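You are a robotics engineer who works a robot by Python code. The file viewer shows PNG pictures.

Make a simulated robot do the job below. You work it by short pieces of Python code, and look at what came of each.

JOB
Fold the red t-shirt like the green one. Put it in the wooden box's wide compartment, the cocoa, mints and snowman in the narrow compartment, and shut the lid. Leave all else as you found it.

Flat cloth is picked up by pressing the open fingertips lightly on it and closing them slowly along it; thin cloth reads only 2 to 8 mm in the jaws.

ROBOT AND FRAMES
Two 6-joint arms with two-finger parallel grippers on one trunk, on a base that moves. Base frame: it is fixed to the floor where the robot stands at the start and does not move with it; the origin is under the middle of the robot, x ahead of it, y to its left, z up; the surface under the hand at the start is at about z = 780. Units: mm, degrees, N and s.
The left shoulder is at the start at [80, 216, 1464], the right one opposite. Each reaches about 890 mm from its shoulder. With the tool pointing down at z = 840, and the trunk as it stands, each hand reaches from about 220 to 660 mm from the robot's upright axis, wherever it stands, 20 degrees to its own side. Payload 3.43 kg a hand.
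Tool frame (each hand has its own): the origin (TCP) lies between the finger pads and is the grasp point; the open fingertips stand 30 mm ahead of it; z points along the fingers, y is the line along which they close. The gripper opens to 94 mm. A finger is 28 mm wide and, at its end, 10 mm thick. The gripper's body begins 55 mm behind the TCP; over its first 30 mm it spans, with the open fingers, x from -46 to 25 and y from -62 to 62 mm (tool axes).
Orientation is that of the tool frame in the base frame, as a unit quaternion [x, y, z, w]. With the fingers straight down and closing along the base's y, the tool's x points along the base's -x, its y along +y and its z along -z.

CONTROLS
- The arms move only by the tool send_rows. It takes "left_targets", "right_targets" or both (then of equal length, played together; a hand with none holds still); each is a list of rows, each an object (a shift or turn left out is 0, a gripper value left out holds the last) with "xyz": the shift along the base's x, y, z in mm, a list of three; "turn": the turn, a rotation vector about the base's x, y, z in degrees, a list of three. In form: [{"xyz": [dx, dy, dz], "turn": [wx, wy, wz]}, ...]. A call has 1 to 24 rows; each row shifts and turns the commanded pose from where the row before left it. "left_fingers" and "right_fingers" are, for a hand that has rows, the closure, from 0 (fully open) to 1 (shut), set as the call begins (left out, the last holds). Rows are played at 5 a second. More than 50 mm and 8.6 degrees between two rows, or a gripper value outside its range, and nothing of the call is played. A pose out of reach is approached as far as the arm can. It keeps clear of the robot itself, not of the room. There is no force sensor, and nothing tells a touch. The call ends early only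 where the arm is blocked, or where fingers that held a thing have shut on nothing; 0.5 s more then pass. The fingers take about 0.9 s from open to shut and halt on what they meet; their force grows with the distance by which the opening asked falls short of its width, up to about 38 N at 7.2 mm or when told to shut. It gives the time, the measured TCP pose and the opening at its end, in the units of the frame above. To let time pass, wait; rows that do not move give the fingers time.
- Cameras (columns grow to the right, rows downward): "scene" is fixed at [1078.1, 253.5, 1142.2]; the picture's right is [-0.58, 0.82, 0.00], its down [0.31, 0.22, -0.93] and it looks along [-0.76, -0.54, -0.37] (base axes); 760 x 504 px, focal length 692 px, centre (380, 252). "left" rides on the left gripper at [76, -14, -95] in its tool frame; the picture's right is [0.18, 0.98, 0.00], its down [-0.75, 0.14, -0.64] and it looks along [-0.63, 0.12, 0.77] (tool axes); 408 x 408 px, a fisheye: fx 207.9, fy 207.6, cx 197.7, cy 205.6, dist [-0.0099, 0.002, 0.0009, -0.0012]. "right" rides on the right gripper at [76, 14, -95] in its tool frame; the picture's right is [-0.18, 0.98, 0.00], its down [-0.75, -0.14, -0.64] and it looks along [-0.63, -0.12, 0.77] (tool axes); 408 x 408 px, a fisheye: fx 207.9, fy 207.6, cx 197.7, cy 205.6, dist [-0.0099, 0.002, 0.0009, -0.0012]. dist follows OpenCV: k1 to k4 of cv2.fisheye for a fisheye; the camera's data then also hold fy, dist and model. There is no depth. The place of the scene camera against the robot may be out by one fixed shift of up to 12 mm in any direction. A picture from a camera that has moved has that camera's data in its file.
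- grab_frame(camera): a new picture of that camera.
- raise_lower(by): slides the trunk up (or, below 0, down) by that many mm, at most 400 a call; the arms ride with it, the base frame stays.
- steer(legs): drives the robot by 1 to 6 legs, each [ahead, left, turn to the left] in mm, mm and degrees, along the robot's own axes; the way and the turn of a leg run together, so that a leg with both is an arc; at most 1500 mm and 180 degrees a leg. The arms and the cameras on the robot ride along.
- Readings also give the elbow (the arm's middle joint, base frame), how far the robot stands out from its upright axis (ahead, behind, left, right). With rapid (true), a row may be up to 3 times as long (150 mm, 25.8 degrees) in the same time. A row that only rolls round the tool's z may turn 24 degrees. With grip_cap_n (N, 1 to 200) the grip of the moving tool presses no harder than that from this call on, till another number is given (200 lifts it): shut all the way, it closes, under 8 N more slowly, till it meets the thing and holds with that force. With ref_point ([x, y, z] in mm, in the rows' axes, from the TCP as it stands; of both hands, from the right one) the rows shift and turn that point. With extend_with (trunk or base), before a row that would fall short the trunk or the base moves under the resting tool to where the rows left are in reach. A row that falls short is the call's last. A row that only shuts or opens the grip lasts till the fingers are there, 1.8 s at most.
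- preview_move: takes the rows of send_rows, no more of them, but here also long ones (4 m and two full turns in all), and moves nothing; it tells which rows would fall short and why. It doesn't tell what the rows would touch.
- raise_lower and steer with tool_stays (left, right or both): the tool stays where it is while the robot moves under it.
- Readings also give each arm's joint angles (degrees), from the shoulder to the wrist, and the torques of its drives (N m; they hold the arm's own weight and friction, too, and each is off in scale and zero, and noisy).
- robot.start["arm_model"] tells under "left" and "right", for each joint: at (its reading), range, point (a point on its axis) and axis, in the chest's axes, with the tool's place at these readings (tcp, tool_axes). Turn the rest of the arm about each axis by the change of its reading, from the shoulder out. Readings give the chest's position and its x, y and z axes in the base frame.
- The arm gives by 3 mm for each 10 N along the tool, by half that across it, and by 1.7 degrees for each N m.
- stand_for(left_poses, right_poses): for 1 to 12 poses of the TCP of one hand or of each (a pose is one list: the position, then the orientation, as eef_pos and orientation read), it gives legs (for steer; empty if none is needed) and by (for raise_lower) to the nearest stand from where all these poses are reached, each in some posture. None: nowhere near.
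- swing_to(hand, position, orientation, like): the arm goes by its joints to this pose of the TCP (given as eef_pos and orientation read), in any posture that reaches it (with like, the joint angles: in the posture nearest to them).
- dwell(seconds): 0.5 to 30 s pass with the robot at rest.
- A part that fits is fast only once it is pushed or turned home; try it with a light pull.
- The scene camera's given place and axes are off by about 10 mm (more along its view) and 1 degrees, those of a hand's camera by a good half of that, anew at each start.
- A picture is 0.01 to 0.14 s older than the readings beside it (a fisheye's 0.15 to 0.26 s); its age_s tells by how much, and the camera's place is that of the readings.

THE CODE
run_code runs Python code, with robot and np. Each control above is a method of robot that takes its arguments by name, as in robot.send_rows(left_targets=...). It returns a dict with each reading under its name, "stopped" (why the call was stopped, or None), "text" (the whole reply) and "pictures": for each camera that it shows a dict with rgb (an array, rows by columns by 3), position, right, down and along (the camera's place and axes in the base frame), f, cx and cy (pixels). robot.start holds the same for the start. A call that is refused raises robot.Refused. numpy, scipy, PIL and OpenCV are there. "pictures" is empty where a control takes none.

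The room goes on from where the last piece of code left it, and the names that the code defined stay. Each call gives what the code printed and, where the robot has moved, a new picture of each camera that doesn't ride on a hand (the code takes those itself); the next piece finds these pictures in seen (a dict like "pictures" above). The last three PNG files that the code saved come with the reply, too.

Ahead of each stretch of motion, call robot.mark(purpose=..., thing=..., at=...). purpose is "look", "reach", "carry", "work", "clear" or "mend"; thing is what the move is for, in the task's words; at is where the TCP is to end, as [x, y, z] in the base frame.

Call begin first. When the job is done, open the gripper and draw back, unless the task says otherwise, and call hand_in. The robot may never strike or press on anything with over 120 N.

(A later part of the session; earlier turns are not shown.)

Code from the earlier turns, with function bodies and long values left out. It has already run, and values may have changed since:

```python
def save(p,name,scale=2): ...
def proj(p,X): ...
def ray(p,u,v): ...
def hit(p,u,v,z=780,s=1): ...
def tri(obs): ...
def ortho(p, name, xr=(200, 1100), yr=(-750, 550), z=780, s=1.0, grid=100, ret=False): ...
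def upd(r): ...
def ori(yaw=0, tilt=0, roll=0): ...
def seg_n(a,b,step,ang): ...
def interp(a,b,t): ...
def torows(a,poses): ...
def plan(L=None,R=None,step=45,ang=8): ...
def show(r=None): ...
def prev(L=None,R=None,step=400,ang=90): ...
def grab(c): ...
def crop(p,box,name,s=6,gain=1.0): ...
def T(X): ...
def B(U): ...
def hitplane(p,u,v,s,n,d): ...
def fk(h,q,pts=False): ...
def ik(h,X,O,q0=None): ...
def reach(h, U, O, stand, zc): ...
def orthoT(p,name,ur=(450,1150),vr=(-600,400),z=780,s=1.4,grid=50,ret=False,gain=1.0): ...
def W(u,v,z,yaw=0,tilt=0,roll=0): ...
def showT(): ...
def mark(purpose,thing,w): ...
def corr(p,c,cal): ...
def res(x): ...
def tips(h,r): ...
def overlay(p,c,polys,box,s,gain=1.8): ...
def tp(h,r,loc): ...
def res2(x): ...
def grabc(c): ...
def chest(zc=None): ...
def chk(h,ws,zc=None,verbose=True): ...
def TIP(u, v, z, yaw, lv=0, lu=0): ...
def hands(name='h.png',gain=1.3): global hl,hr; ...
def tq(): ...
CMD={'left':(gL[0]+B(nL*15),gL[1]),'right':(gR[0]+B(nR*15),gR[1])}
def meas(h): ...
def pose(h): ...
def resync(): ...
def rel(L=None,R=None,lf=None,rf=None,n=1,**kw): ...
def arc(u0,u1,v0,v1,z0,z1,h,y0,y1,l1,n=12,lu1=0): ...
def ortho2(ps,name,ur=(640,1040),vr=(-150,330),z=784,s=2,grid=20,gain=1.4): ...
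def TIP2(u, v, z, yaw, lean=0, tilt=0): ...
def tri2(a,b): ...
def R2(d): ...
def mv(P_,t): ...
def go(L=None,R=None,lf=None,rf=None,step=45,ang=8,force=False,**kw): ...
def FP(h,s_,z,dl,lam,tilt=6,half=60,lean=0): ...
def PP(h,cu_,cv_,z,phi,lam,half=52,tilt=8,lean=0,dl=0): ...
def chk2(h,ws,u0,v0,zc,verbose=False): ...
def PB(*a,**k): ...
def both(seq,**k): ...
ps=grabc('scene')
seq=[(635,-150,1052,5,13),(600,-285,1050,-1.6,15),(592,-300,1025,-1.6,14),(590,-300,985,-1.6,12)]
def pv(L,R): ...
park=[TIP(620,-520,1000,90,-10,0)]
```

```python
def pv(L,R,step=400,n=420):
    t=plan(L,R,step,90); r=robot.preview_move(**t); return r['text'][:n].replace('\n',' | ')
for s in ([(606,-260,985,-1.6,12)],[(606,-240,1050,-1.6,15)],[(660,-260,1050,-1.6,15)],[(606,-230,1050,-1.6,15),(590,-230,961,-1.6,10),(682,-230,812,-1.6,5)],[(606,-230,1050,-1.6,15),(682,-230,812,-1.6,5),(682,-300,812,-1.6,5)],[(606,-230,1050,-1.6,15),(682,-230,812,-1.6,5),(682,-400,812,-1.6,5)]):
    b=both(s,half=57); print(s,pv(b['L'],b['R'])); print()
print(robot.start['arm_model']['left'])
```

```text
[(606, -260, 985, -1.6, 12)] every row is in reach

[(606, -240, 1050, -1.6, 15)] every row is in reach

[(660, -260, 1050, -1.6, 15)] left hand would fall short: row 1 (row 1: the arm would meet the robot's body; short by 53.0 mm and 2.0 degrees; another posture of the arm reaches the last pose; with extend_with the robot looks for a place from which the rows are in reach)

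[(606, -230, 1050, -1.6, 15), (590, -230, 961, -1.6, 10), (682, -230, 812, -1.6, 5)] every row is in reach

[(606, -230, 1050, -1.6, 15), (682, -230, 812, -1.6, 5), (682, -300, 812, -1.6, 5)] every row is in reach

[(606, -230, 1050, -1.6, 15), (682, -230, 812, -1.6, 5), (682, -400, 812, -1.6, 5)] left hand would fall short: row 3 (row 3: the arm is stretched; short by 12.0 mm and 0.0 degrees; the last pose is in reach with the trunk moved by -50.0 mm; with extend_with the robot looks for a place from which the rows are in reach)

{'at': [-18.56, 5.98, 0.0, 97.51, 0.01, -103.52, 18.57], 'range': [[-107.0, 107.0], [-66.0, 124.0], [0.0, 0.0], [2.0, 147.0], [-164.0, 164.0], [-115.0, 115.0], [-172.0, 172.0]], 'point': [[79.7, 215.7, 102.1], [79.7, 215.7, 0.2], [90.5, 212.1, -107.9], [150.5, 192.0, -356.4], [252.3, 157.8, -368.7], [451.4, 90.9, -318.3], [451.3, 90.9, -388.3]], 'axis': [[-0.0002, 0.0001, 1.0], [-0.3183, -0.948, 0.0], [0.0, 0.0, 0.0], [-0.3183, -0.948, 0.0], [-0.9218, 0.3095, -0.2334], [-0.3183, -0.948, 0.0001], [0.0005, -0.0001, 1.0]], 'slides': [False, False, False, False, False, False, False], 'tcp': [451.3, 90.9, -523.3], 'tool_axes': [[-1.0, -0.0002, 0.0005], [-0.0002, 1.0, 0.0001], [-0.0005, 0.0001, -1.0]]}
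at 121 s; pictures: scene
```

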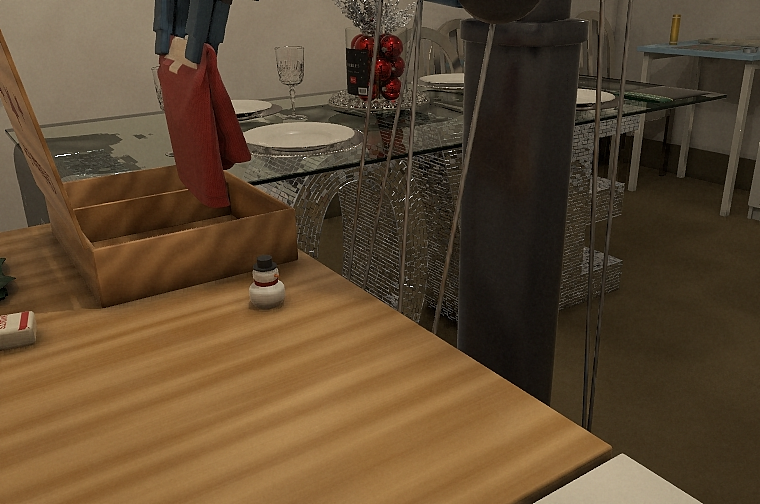

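```python
tail=[(590,-300,985,-1.6,12),(585,-300,961,-1.6,10),(612,-300,910,-1.6,8),(682,-300,812,-1.6,5),(710,-300,812,-1.6,5)]
for half in (55,57,58.7):
  for s in ([(603,-280,1035,-1.6,15)],[(603,-280,1035,-1.6,12)],[(603,-280,1035,-1.6,10)],[(595,-280,1035,-1.6,15)],[(603,-275,1030,-1.6,15)]):
    b=both(s+tail,half=half); print(half,s,pv(b['L'],b['R'],28,200))
```

```text
55 [(603, -280, 1035, -1.6, 15)] left hand would fall short: row 1, 2, 4 (row 1: the arm would meet the robot's body; short by 13.0 mm and 1.0 degrees; another posture of the arm reaches the last pose; with extend_with the robot look
55 [(603, -280, 1035, -1.6, 12)] left hand would fall short: row 1, 2, 3, 4 (row 1: the arm would meet the robot's body; short by 14.0 mm and 2.0 degrees; another posture of the arm reaches the last pose; with extend_with the robot l
55 [(603, -280, 1035, -1.6, 10)] left hand would fall short: row 1, 2, 3 (row 1: the arm would meet the robot's body; short by 28.0 mm and 5.0 degrees; another posture of the arm reaches the last pose; with extend_with the robot look
55 [(595, -280, 1035, -1.6, 15)] left hand would fall short: row 1, 2, 3, 4 (row 1: the arm would meet the robot's body; short by 13.0 mm and 1.0 degrees; another posture of the arm reaches the last pose; with extend_with the robot l
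55 [(603, -275, 1030, -1.6, 15)] left hand would fall short: row 1, 2, 3, 4 (row 1: the arm would meet the robot's body; short by 11.0 mm and 1.0 degrees; another posture of the arm reaches the last pose; with extend_with the robot l
57 [(603, -280, 1035, -1.6, 15)] left hand would fall short: row 1, 3 (row 1: the arm would meet the robot's body; short by 26.0 mm and 2.0 degrees; another posture of the arm reaches the last pose; with extend_with the robot looks f
57 [(603, -280, 1035, -1.6, 12)] left hand would fall short: row 1, 2, 3 (row 1: the arm would meet the robot's body; short by 26.0 mm and 3.0 degrees; another posture of the arm reaches the last pose; with extend_with the robot look
57 [(603, -280, 1035, -1.6, 10)] left hand would fall short: row 1, 2, 3 (row 1: the arm would meet the robot's body; short by 26.0 mm and 5.0 degrees; another posture of the arm reaches the last pose; with extend_with the robot look
57 [(595, -280, 1035, -1.6, 15)] left hand would fall short: row 1, 2, 3, 4 (row 1: the arm would meet the robot's body; short by 12.0 mm and 1.0 degrees; another posture of the arm reaches the last pose; with extend_with the robot l
57 [(603, -275, 1030, -1.6, 15)] left hand would fall short: row 1, 2, 3 (row 1: the arm would meet the robot's body; short by 18.0 mm and 1.0 degrees; another posture of the arm reaches the last pose; with extend_with the robot look
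58.7 [(603, -280, 1035, -1.6, 15)] left hand would fall short: row 1, 3 (row 1: the arm would meet the robot's body; short by 24.0 mm and 2.0 degrees; another posture of the arm reaches the last pose; with extend_with the robot looks f
58.7 [(603, -280, 1035, -1.6, 12)] left hand would fall short: row 1, 2, 3 (row 1: the arm would meet the robot's body; short by 25.0 mm and 3.0 degrees; another posture of the arm reaches the last pose; with extend_with the robot look
58.7 [(603, -280, 1035, -1.6, 10)] left hand would fall short: row 1, 2, 3 (row 1: the arm would meet the robot's body; short by 25.0 mm and 5.0 degrees; another posture of the arm reaches the last pose; with extend_with the robot look
58.7 [(595, -280, 1035, -1.6, 15)] left hand would fall short: row 1, 2, 3 (row 1: the arm would meet the robot's body; short by 23.0 mm and 2.0 degrees; another posture of the arm reaches the last pose; with extend_with the robot look
58.7 [(603, -275, 1030, -1.6, 15)] left hand would fall short: row 1, 2, 3 (row 1: the arm would meet the robot's body; short by 5.0 mm and 0.0 degrees; another posture of the arm reaches the last pose; with extend_with the robot looks
at 121 s; pictures: scene
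```

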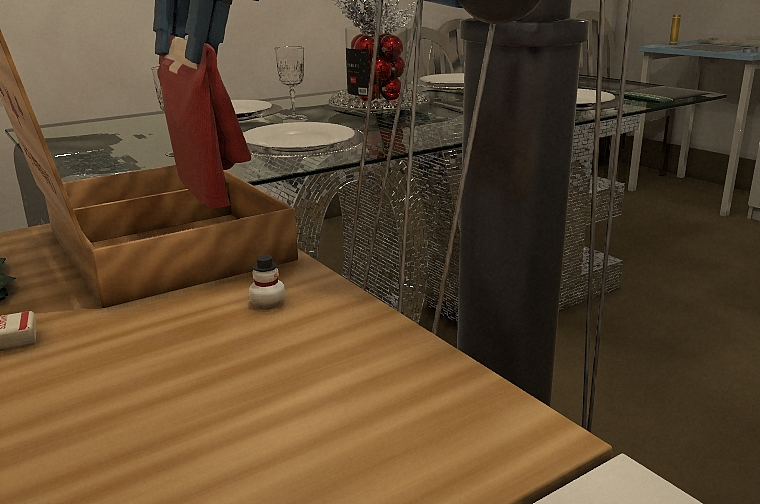

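```python
b0=both([(606,-240,1000,-1.6,12)],half=57)
park=TIP(620,-560,1000,90,-10,0); parkL=TIP(620,350,1000,-90,-10,0)
for vb in (-146,-200,-240):
  for zc in (1380,):
    d=-104-vb; dz=1505-zc
    for (u,z) in ((700,790),(630,790),(700,875),(630,875)):
        w=TIP(u,-466+d,z+dz,-90,-5,-8)
        t=pv(b0['L']+[TIP(680,-100,950,-90,-5,-8),w],b0['R']+[park]*2,400,130)
        print('L',vb,zc,u,z,t)
    for z in (785,875):
        w=TIP(603,-80+d,z+dz,90,-5,8)
        t=pv(b0['L']+[TIP(620,0,1000,-90,-10,0),parkL,parkL],b0['R']+[TIP(620,-300,950,90,-5,8)]*2+[w],400,130)
        print('R snow',vb,zc,z,t)
```

```text
L -146 1380 700 790 left hand would fall short: row 3 (row 3: the arm would meet the robot's body; short by 51.0 mm and 0.0 degrees; no clear posture 
L -146 1380 630 790 left hand would fall short: row 3 (row 3: the arm would meet the robot's body; short by 125.0 mm and 0.0 degrees; no clear posture
L -146 1380 700 875 left hand would fall short: row 3 (row 3: the arm would meet the robot's body; short by 51.0 mm and 0.0 degrees; no clear posture 
L -146 1380 630 875 left hand would fall short: row 3 (row 3: the arm would meet the robot's body; short by 126.0 mm and 0.0 degrees; no clear posture
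R snow -146 1380 785 every row is in reach
R snow -146 1380 875 every row is in reach
L -200 1380 700 790 right hand would fall short: row 2, 3 (row 2: the arm would meet the robot's body; short by 196.0 mm and 6.0 degrees; another post
L -200 1380 630 790 left hand would fall short: row 3 (row 3: the arm would meet the robot's body; short by 78.0 mm and 0.0 degrees; no clear posture 
L -200 1380 700 875 right hand would fall short: row 2, 3 (row 2: the arm would meet the robot's body; short by 196.0 mm and 6.0 degrees; another post
L -200 1380 630 875 left hand would fall short: row 3 (row 3: the arm would meet the robot's body; short by 78.0 mm and 0.0 degrees; no clear posture 
R snow -200 1380 785 every row is in reach
R snow -200 1380 875 every row is in reach
L -240 1380 700 790 right hand would fall short: row 2, 3 (row 2: the arm would meet the robot's body; short by 196.0 mm and 6.0 degrees; another post
L -240 1380 630 790 left hand would fall short: row 3 (row 3: the arm would meet the robot's body; short by 45.0 mm and 0.0 degrees; no clear posture 
L -240 1380 700 875 right hand would fall short: row 2, 3 (row 2: the arm would meet the robot's body; short by 196.0 mm and 6.0 degrees; another post
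L -240 1380 630 875 left hand would fall short: row 3 (row 3: the arm would meet the robot's body; short by 45.0 mm and 0.0 degrees; no clear posture 
R snow -240 1380 785 right hand would fall short: row 4 (row 4: the arm would meet the robot's body; short by 10.0 mm and 0.0 degrees; no clear posture
R snow -240 1380 875 right hand would fall short: row 4 (row 4: the arm would meet the robot's body; short by 10.0 mm and 0.0 degrees; no clear posture
at 121 s; pictures: scene
```

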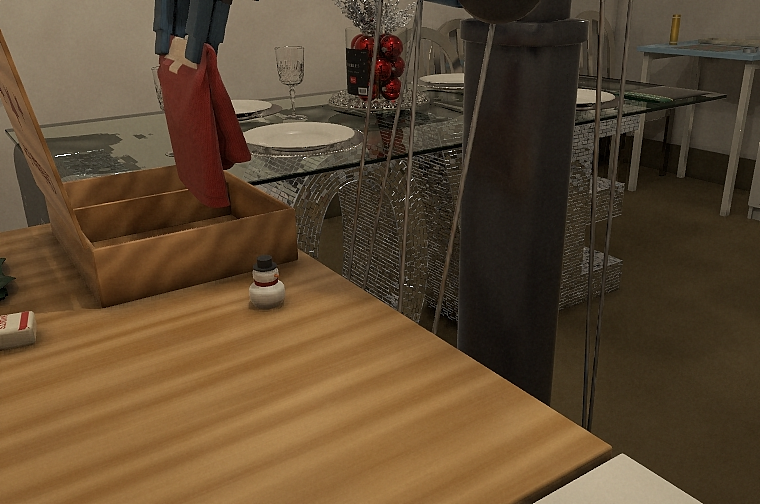

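```python
b0=both([(606,-240,1000,-1.6,12),(680,-240,960,-1.6,8)],half=57)
park=TIP(680,-600,960,90,-5,0)
for vb in (-146,-200,-240):
  for zc in (1380,):
    d=-104-vb; dz=1505-zc
    for (u,z) in ((690,790),(610,790),(690,875),(610,875),(550,875)):
        w=TIP(u,-466+d,z+dz,-90,-5,-15)
        t=pv(b0['L']+[TIP(680,-100,950,-90,-5,-8),w],b0['R']+[park]*2,400,130)
        print('L',vb,zc,u,z,t)
```

```text
L -146 1380 690 790 left hand would fall short: row 4 (row 4: the arm would meet the robot's body; short by 38.0 mm and 1.0 degrees; no clear posture 
L -146 1380 610 790 left hand would fall short: row 4 (row 4: the arm would meet the robot's body; short by 125.0 mm and 3.0 degrees; no clear posture
L -146 1380 690 875 left hand would fall short: row 4 (row 4: the arm would meet the robot's body; short by 38.0 mm and 1.0 degrees; no clear posture 
L -146 1380 610 875 left hand would fall short: row 4 (row 4: the arm would meet the robot's body; short by 126.0 mm and 3.0 degrees; no clear posture
L -146 1380 550 875 left hand would fall short: row 4 (row 4: the arm would meet the robot's body; short by 171.0 mm and 3.0 degrees; no clear posture
L -200 1380 690 790 every row is in reach
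L -200 1380 610 790 left hand would fall short: row 4 (row 4: the arm would meet the robot's body; short by 78.0 mm and 2.0 degrees; no clear posture 
L -200 1380 690 875 every row is in reach
L -200 1380 610 875 left hand would fall short: row 4 (row 4: the arm would meet the robot's body; short by 79.0 mm and 2.0 degrees; no clear posture 
L -200 1380 550 875 left hand would fall short: row 4 (row 4: the arm would meet the robot's body; short by 129.0 mm and 3.0 degrees; no clear posture
L -240 1380 690 790 every row is in reach
L -240 1380 610 790 left hand would fall short: row 4 (row 4: the arm would meet the robot's body; short by 45.0 mm and 1.0 degrees; no clear posture 
L -240 1380 690 875 every row is in reach
L -240 1380 610 875 left hand would fall short: row 4 (row 4: the arm would meet the robot's body; short by 45.0 mm and 1.0 degrees; no clear posture 
L -240 1380 550 875 left hand would fall short: row 4 (row 4: the arm would meet the robot's body; short by 98.0 mm and 2.0 degrees; no clear posture
at 121 s; pictures: scene
```

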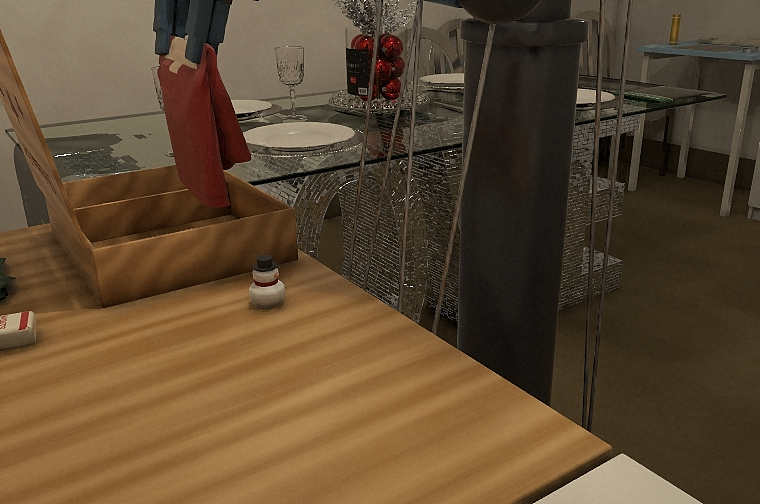

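```python
robot.mark(purpose='carry',thing='red t-shirt',at=[round(float(x),1) for x in PP('right',700,-300,812,-1.6,8,half=56)[0]])
r=robot.steer(legs=[[-8,-140,0]],tool_stays='both'); upd(r); resync()
print(r['text']); showT()
print(T(r['chest position']))
hands('h.png')
b=both([(598,-290,1040,-1.6,14),(592,-300,1010,-1.6,13)]+tail,half=56); print(pv(b['L'],b['R'],28,400))
```

```text
t: 124.3
left_eef_pos: [495.6, -392.5, 1079.1]
left_orientation: [0.817, 0.559, 0.014, 0.144]
left_grip_width: 6.8
left_joint angles: [-38.8, -15.1, 0.0, 135.6, -2.4, -104.0, -54.0]
left_joint torques: [2.53, 1.34, 0.52, 5.69, -1.44, -0.3, -0.02]
left_elbow: [303.0, -100.0, 1146.0]
right_eef_pos: [449.0, -509.7, 1078.7]
right_orientation: [-0.57, 0.809, -0.065, 0.132]
right_grip_width: 8.2
right_joint angles: [-29.8, -20.7, 0.0, 139.7, -0.4, -102.1, -60.1]
right_joint torques: [1.06, 1.61, 0.76, 7.37, -1.05, -0.19, -0.15]
right_elbow: [99.0, -573.0, 1154.0]
trunk travel left (down, up): [-837.0, 3.0]
robot x, y, heading: [190.9, -324.4, -19.5]
stands out: [350.0, 400.0, 360.0, 340.0]
chest position: [187.4, -325.5, 1505.5]
chest axes: [[0.9433, -0.3319, -0.0001], [0.3319, 0.9433, -0.0005], [0.0002, 0.0004, 1.0]]
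t 124.3 stopped None trunk [-837.0, 3.0]
left [ 601.7 -194.1 1079.1] ytr [-91.8   7.9  14.7] w 6.8 q [ -38.8  -15.1    0.   135.6   -2.4 -104.   -54. ] elb [ 318.8   12.4 1146. ]
right [ 599.1 -320.2 1078.7] ytr [ 91.9   8.  -14.9] w 8.2 q [ -29.8  -20.7    0.   139.7   -0.4 -102.1  -60.1] elb [ 293.4 -502.  1154. ]
[ 289.5 -239.3 1505.5]
every row is in reach
at 125 s; pictures: scene, h.png
```

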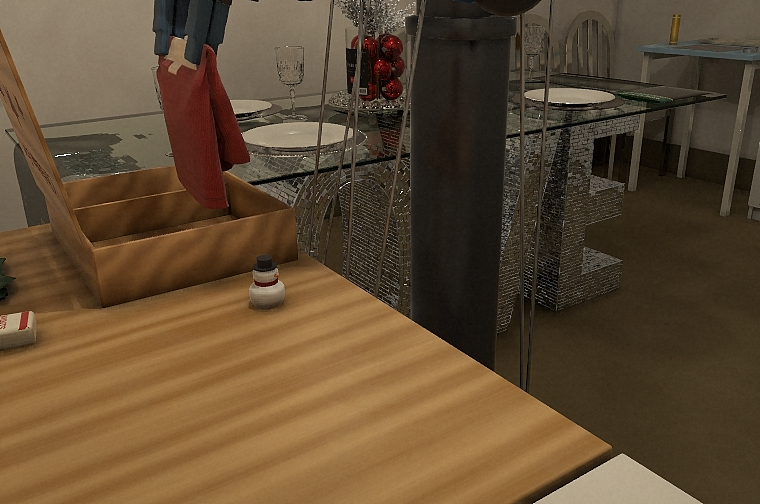

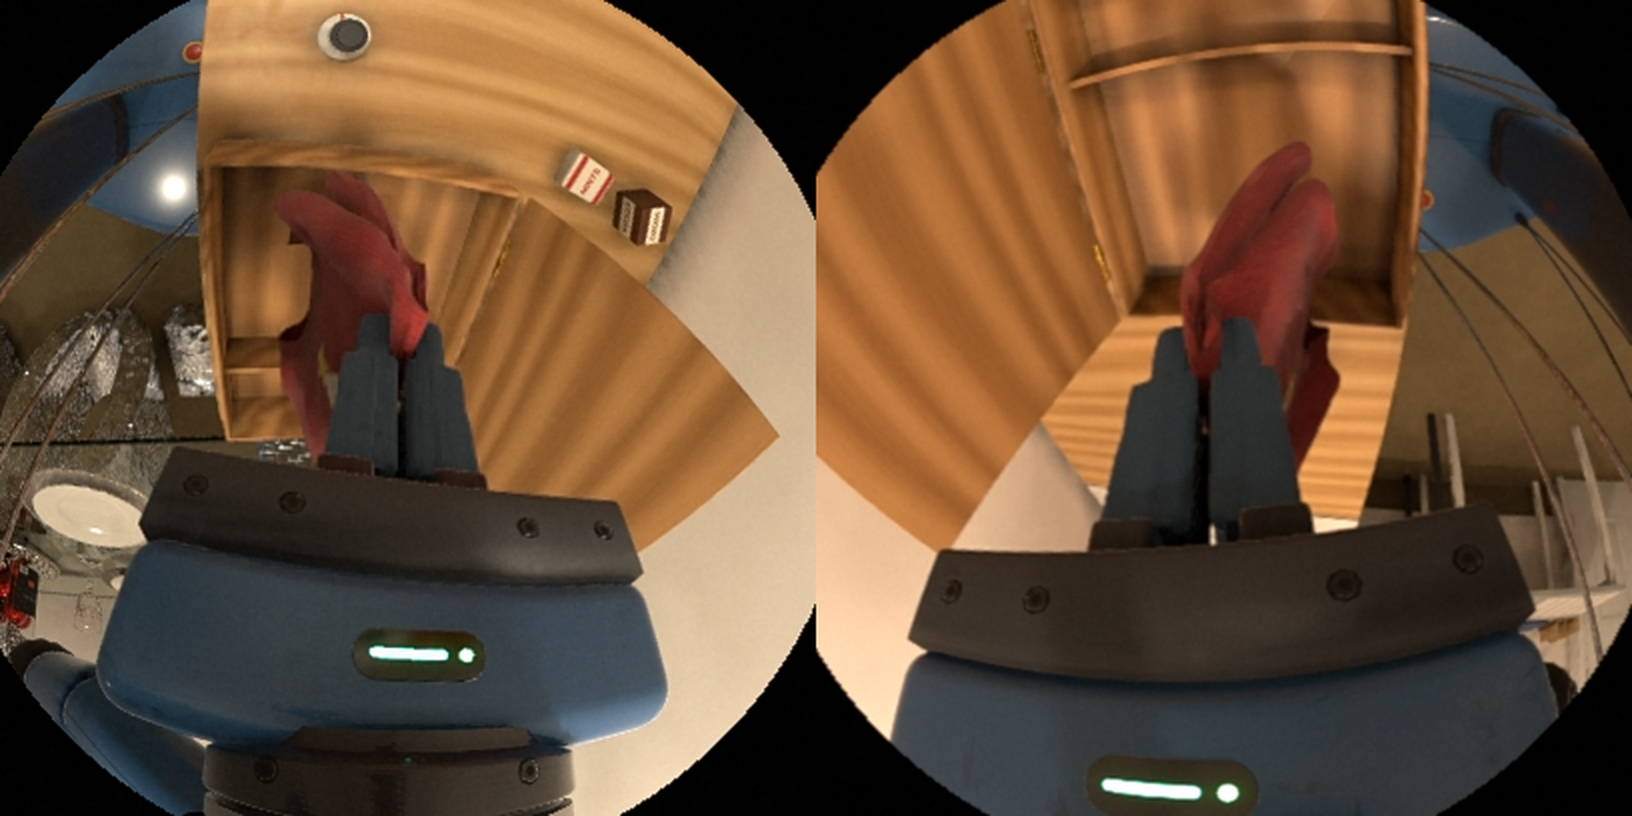

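```python
r=go(**both([(600,-288,1043,-1.6,14),(594,-299,1015,-1.6,13),(591,-299,980,-1.6,12)],half=56),step=22)
showT(); hands('h.png')
ps=grabc('scene'); crop(ps,(0,60,380,320),'s.png',4,1.5)
```

```text
t 126.8 stopped None trunk [-837.0, 3.0]
left [ 586.8 -239.1 1009. ] ytr [-93.1   7.9  11.9] w 6.8 q [-47.1 -14.3   0.  122.3  -2.4 -93.9 -46.8] elb [ 328.2   15.9 1145. ]
right [ 582.7 -359.5 1009.2] ytr [ 90.2   7.5 -12.2] w 8.2 q [-21.2 -28.1   0.  131.8   2.2 -89.7 -66.8] elb [ 246.1 -506.9 1169. ]
at 127 s; pictures: scene, h.png, s.png
```

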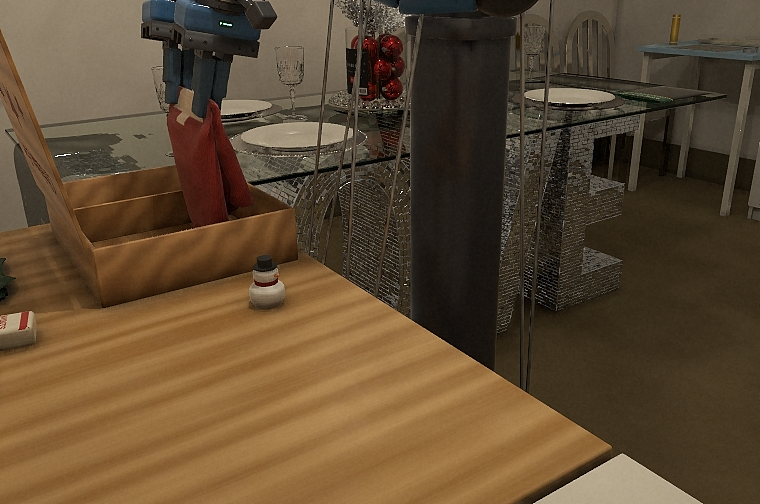

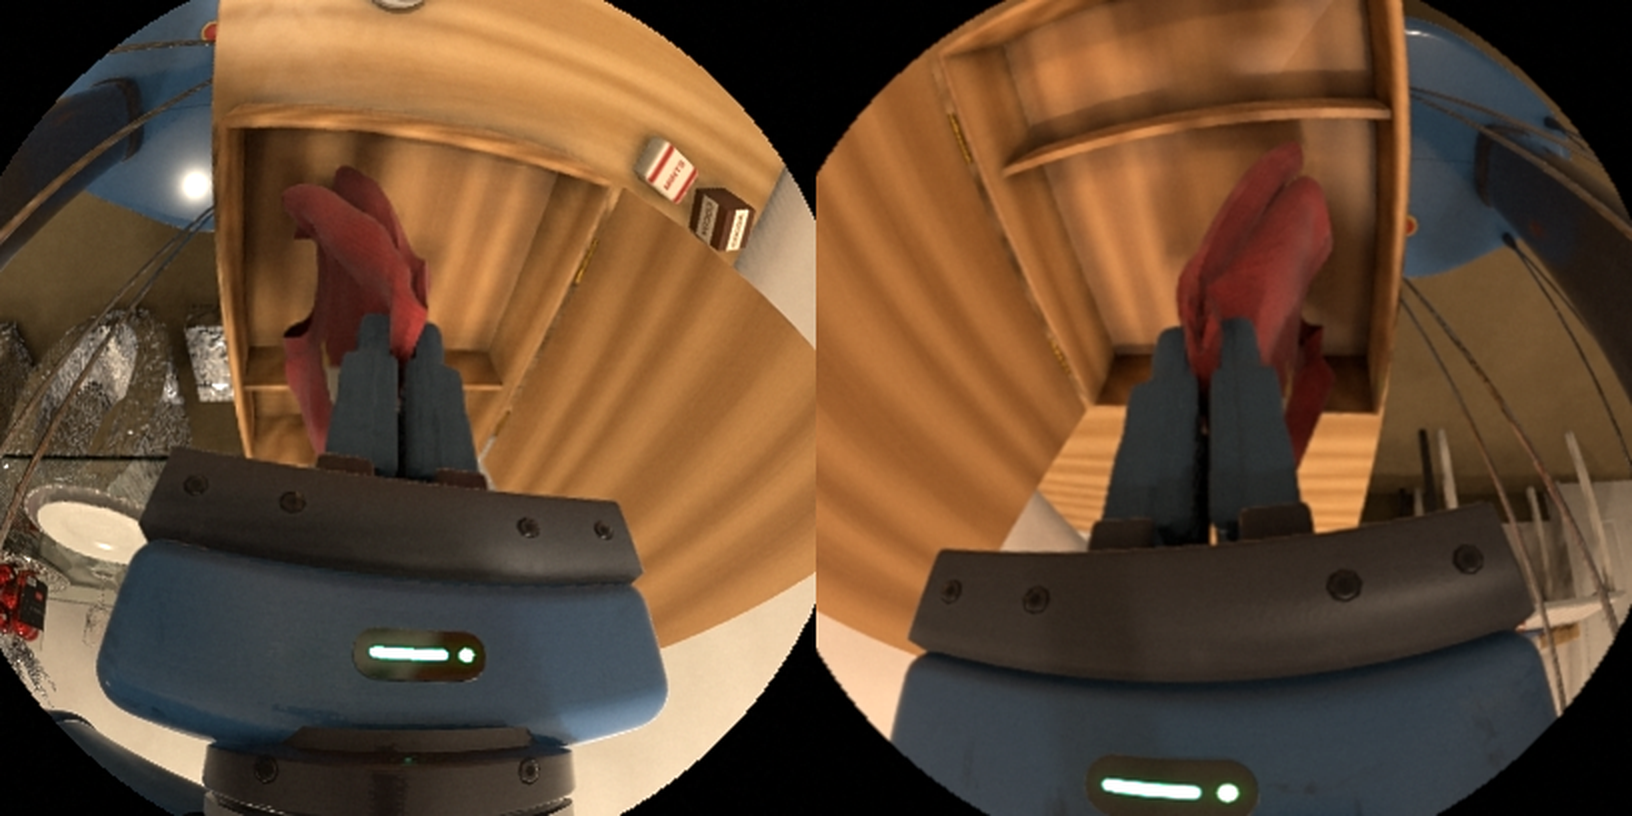

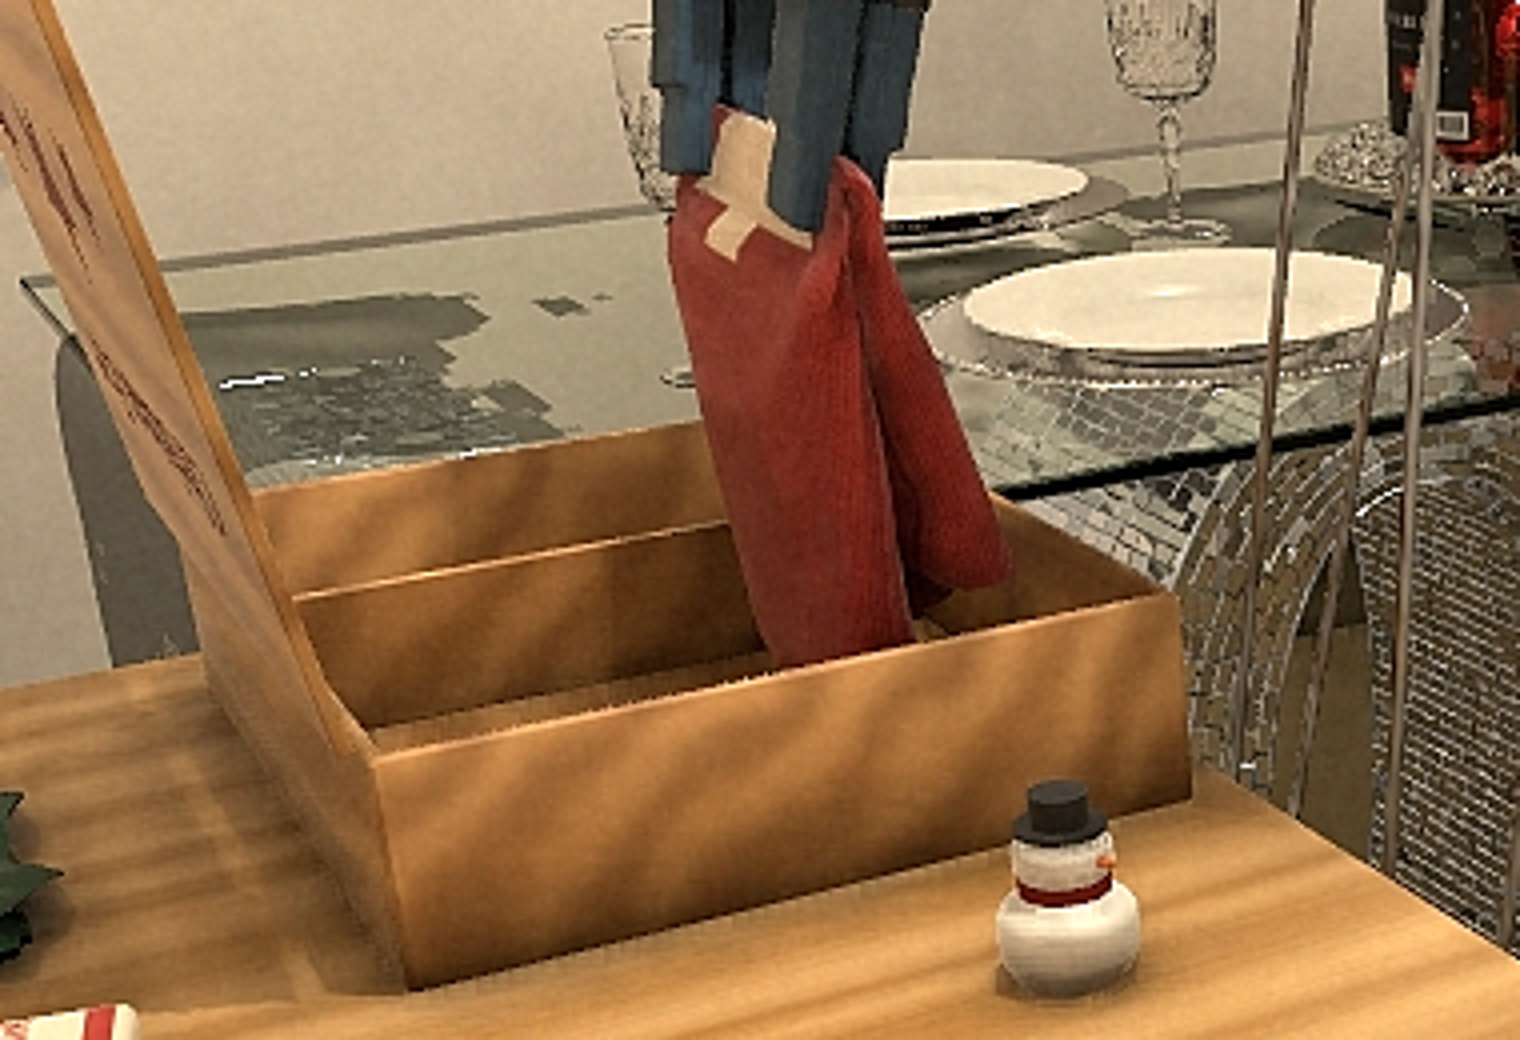

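```python
for nm,p,x,y,z in (('Lhem',hl,342,167,804),('Lsh',hl,285,195,862),('Lcol',hl,293,238,850),('Rhem',hr,1298-816,145,804),('Rsh',hr,1320-816,185,862),('Lcol2',hl,285,335,860),('Rcol2',hr,1322-816,325,860)):
    print(nm,hit(p,x,y,z,2))
ortho2([hl,hr],'o.png',(480,800),(-540,-160),785,3,20,1.3)
```

```text
Lhem [ 468.  -414.2  804. ]
Lsh [ 433.2 -403.9  862. ]
Lcol [ 426.5 -437.5  850. ]
Rhem [ 390.1 -556.2  804. ]
Rsh [ 383.5 -542.6  862. ]
Lcol2 [ 396.9 -503.   860. ]
Rcol2 [ 420.8 -454.2  860. ]
at 127 s; pictures: none, as the robot has not moved
```

```python
def hT(p,x,y,z,s=2): return T(hit(p,x,y,z,s))
for nm,p,x,y,z in (('Lhem',hl,342,167,804),('Lsh',hl,285,195,862),('Lcol',hl,293,238,850),('Rhem',hr,1298-816,145,804),('Rsh',hr,1320-816,185,862),('Lcol2',hl,285,335,860),('Rcol2',hr,1322-816,325,860),
  ('boxFL',hl,228,126,852),('boxBL',hl,612,190,852),('divF',hr,1390-816,115,838),('divB',hr,1007-816,172,838),('boxFL',hr,1378-816,410,852),('boxBL',hr,1088-816,405,852),('divF',hl,247,386,838),('divB',hl,500,387,838)):
    print(nm,hT(p,x,y,z,2))
```

```text
Lhem [ 583.4 -224.   804. ]
Lsh [ 547.2 -226.6  862. ]
Lcol [ 552.7 -260.4  850. ]
Rhem [ 560.2 -384.4  804. ]
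Rsh [ 549.2 -373.9  862. ]
Lcol2 [ 548.  -332.2  860. ]
Rcol2 [ 553.2 -278.   860. ]
boxFL [ 512.7 -185.9  852. ]
boxBL [ 767.  -191.7  852. ]
divF [ 506.2 -408.8  838. ]
divB [ 750.8 -415.7  838. ]
boxFL [ 507.7 -185.6  852. ]
boxBL [ 772.4 -189.   852. ]
divF [ 512.  -405.3  838. ]
divB [ 753.5 -411.7  838. ]
at 127 s; pictures: none, as the robot has not moved
```

```python
s=[(573,-298,965,-1.6,12),(593,-298,941,-1.6,11),(600,-298,912,-1.6,10)]
b=both(s,half=56); print(pv(b['L'],b['R'],28,400))
r=go(**b,step=11)
showT(); hands('h.png')
ps=grabc('scene'); crop(ps,(0,60,380,320),'s.png',4,1.5)
```

```text
every row is in reach
t 129.7 stopped None trunk [-837.0, 3.0]
left [ 596.1 -238.8  941.3] ytr [-92.7   7.6  10.2] w 6.8 q [-44.9 -13.5   0.  109.6  -1.  -83.4 -48.3] elb [ 330.3   10.3 1145. ]
right [ 593.1 -358.9  941.5] ytr [ 89.8   7.8 -10.1] w 8.2 q [-19.2 -25.6   0.  118.5   3.6 -80.6 -69. ] elb [ 257.5 -497.3 1163. ]
at 130 s; pictures: scene, h.png, s.png
```

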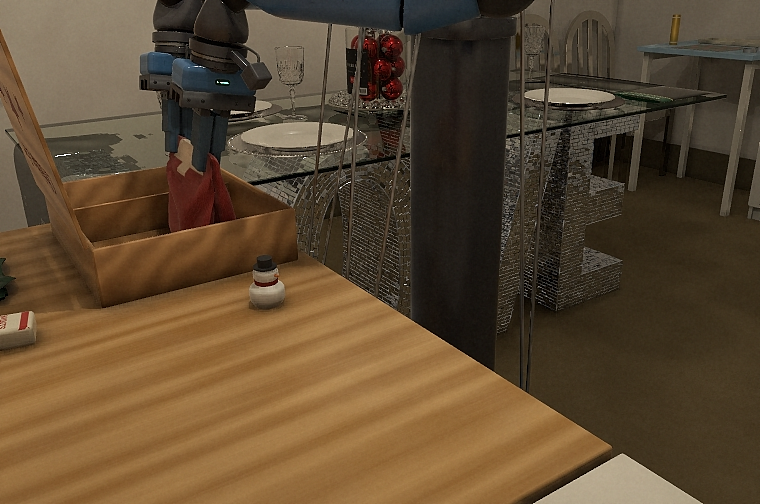

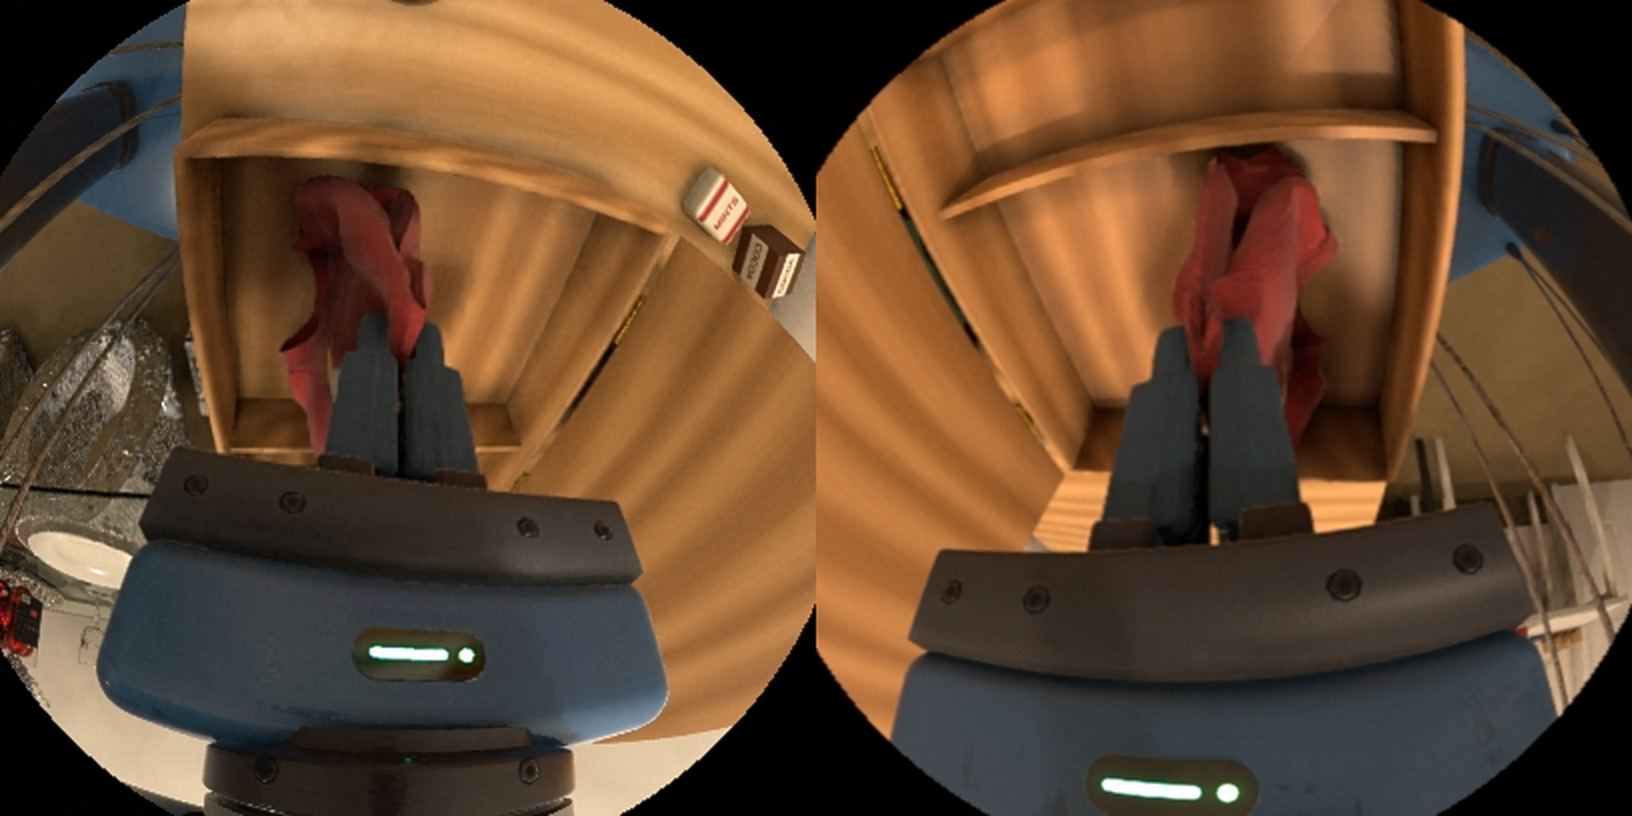

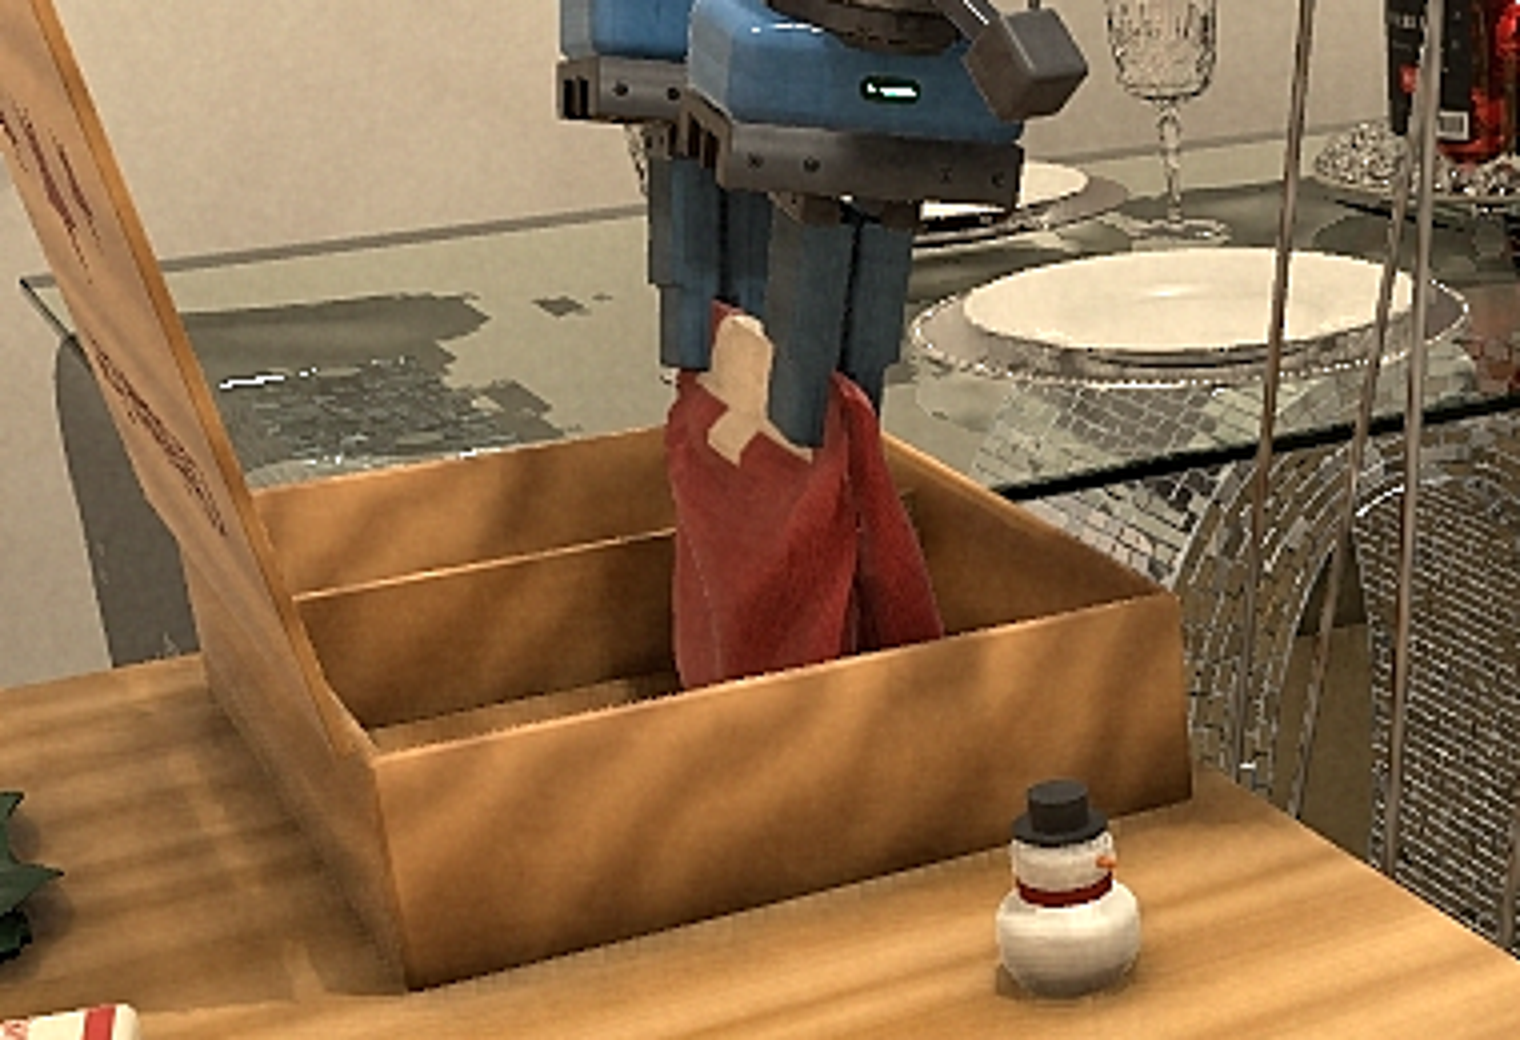

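```python
crop(hl,(110,60,260,240),'a.png',6,1.6); crop(hr,(150,50,300,230),'b.png',6,1.6)
ortho2([hl,hr],'o.png',(480,800),(-440,-160),790,2.8,20,1.4)
```

```text
at 130 s; pictures: a.png, b.png, o.png
```

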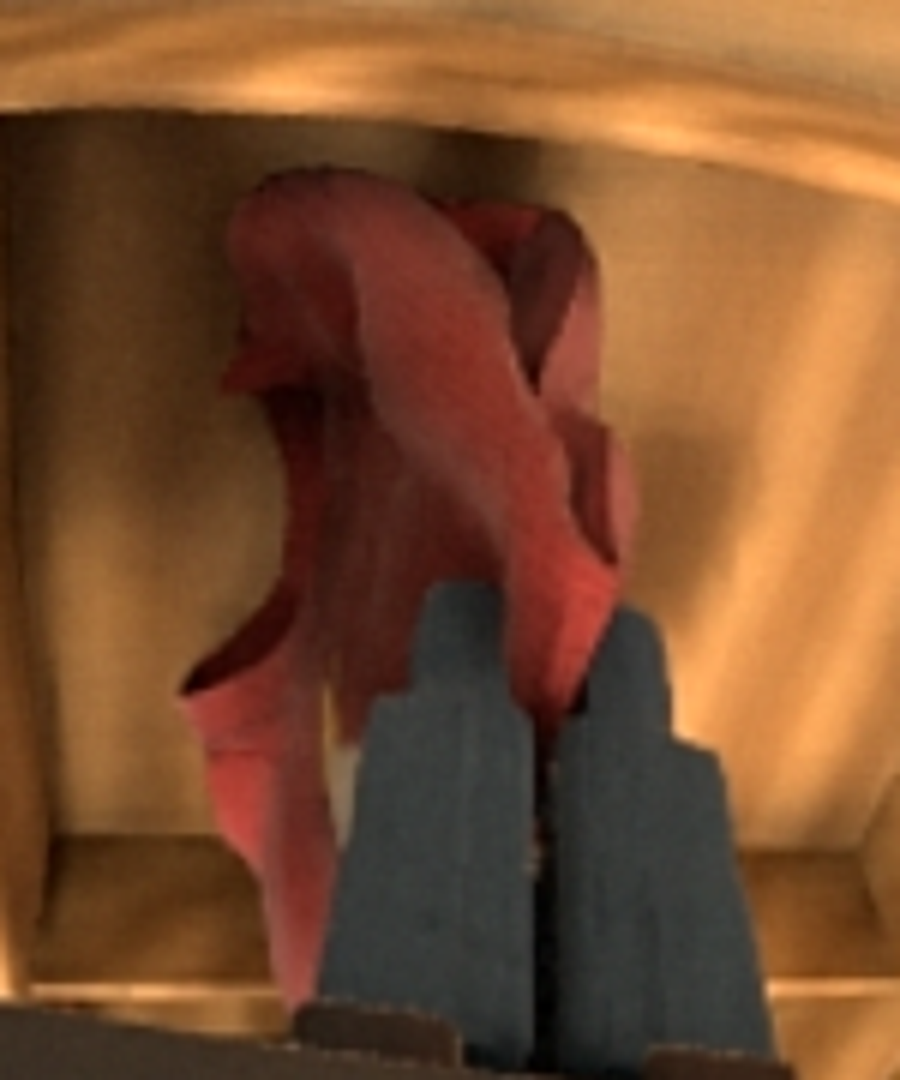

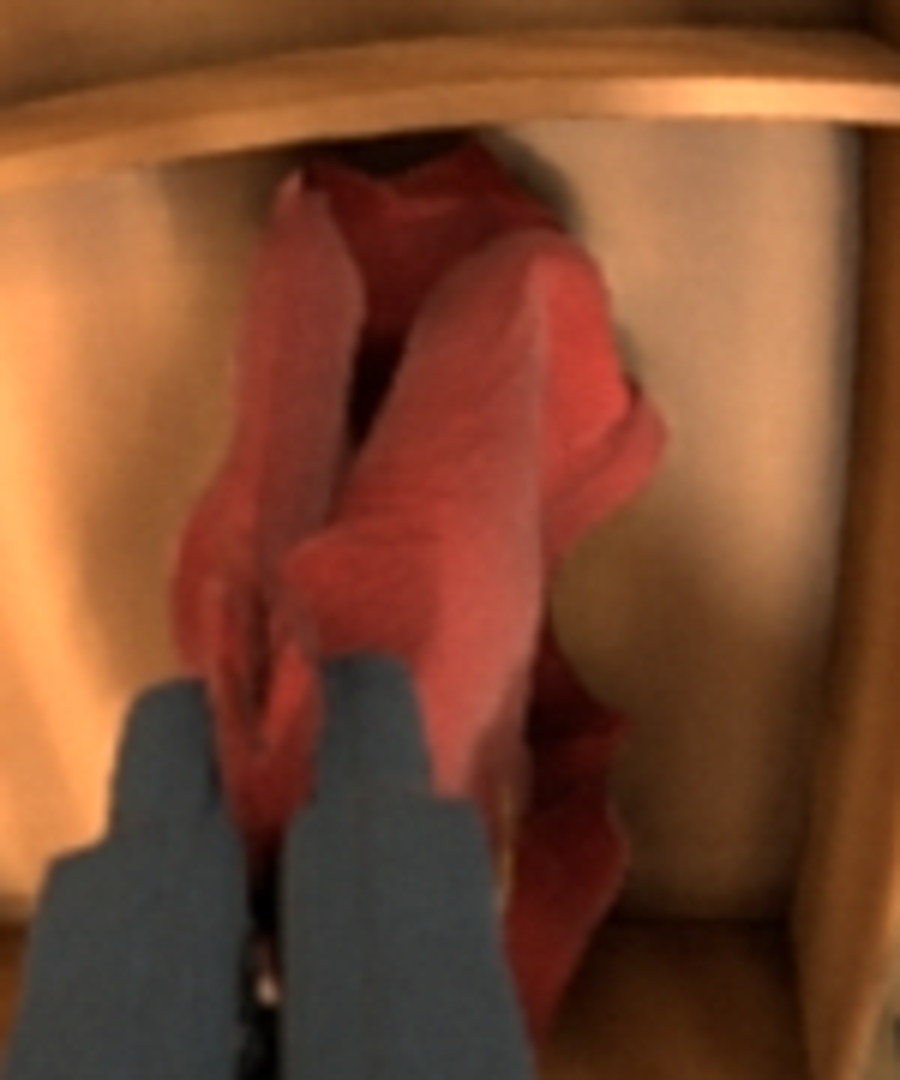

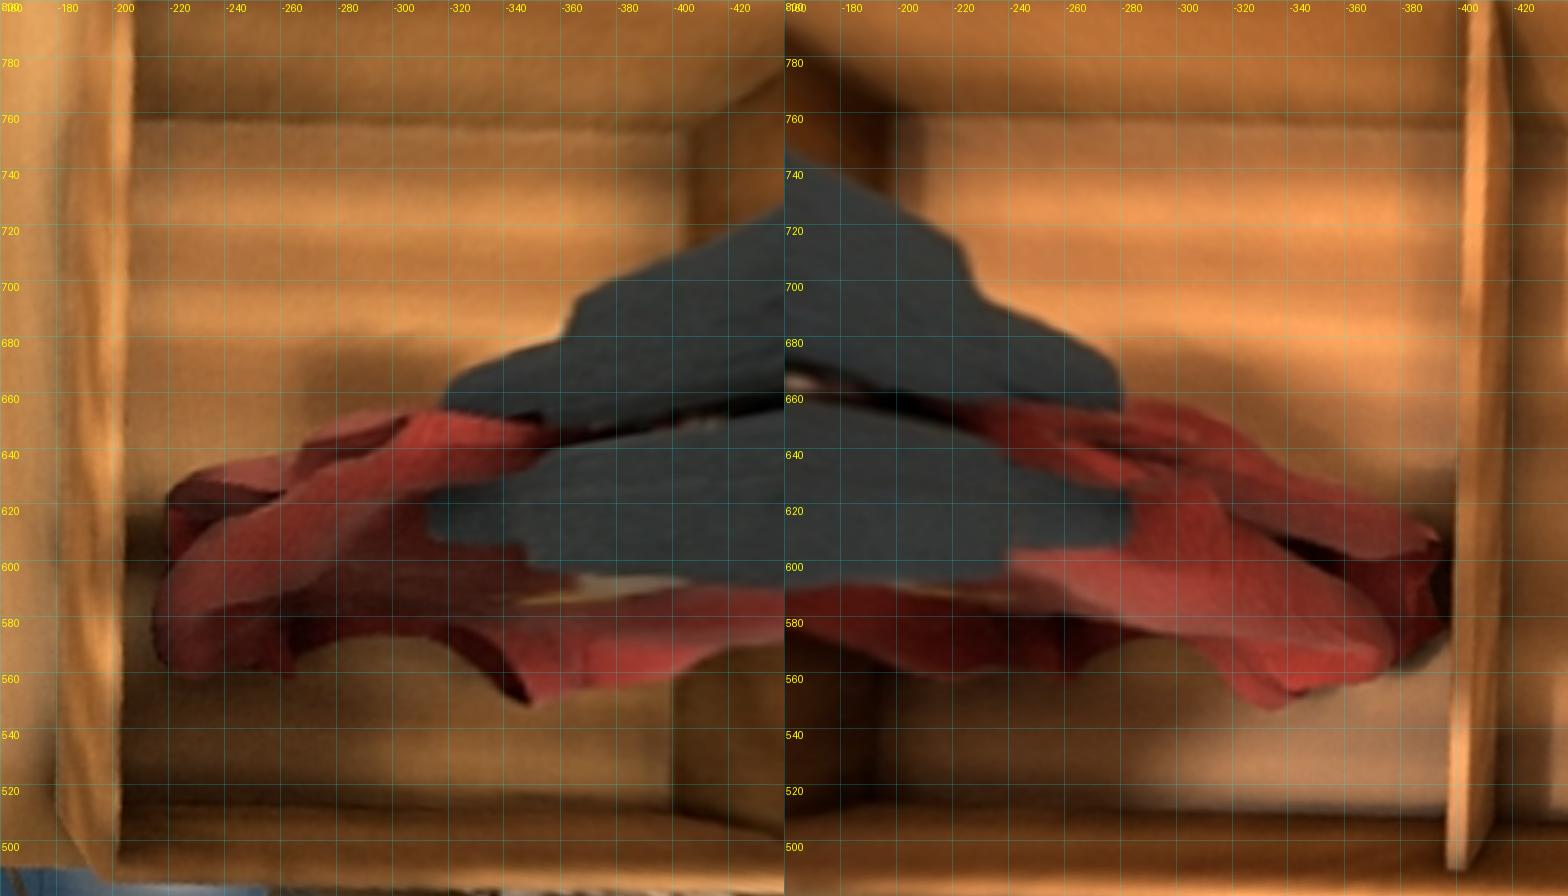

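```python
s=[(627,-299,889,-1.6,9),(659,-300,851,-1.6,7),(680,-300,816,-1.6,5)]
b=both(s,half=56); print(pv(b['L'],b['R'],28,400))
r=go(**b,step=14)
showT(); hands('h.png')
ps=grabc('scene'); crop(ps,(0,60,380,320),'s.png',4,1.5)
ortho2([hl,hr],'o.png',(480,800),(-440,-160),795,2.8,20,1.4)
```

```text
every row is in reach
t 132.4 stopped None trunk [-837.0, 3.0]
left [ 678.4 -240.5  845.7] ytr [-92.4   8.    5.2] w 6.8 q [-33.6   1.4   0.   77.7   4.5 -70.7 -60.7] elb [ 404.2  -47.4 1144. ]
right [ 675.7 -360.6  845.9] ytr [89.3  8.2 -5.2] w 8.2 q [-11.8  -8.2   0.   87.8   6.9 -72.7 -77.6] elb [ 358.9 -457.3 1142. ]
at 133 s; pictures: scene, h.png, s.png, o.png
```

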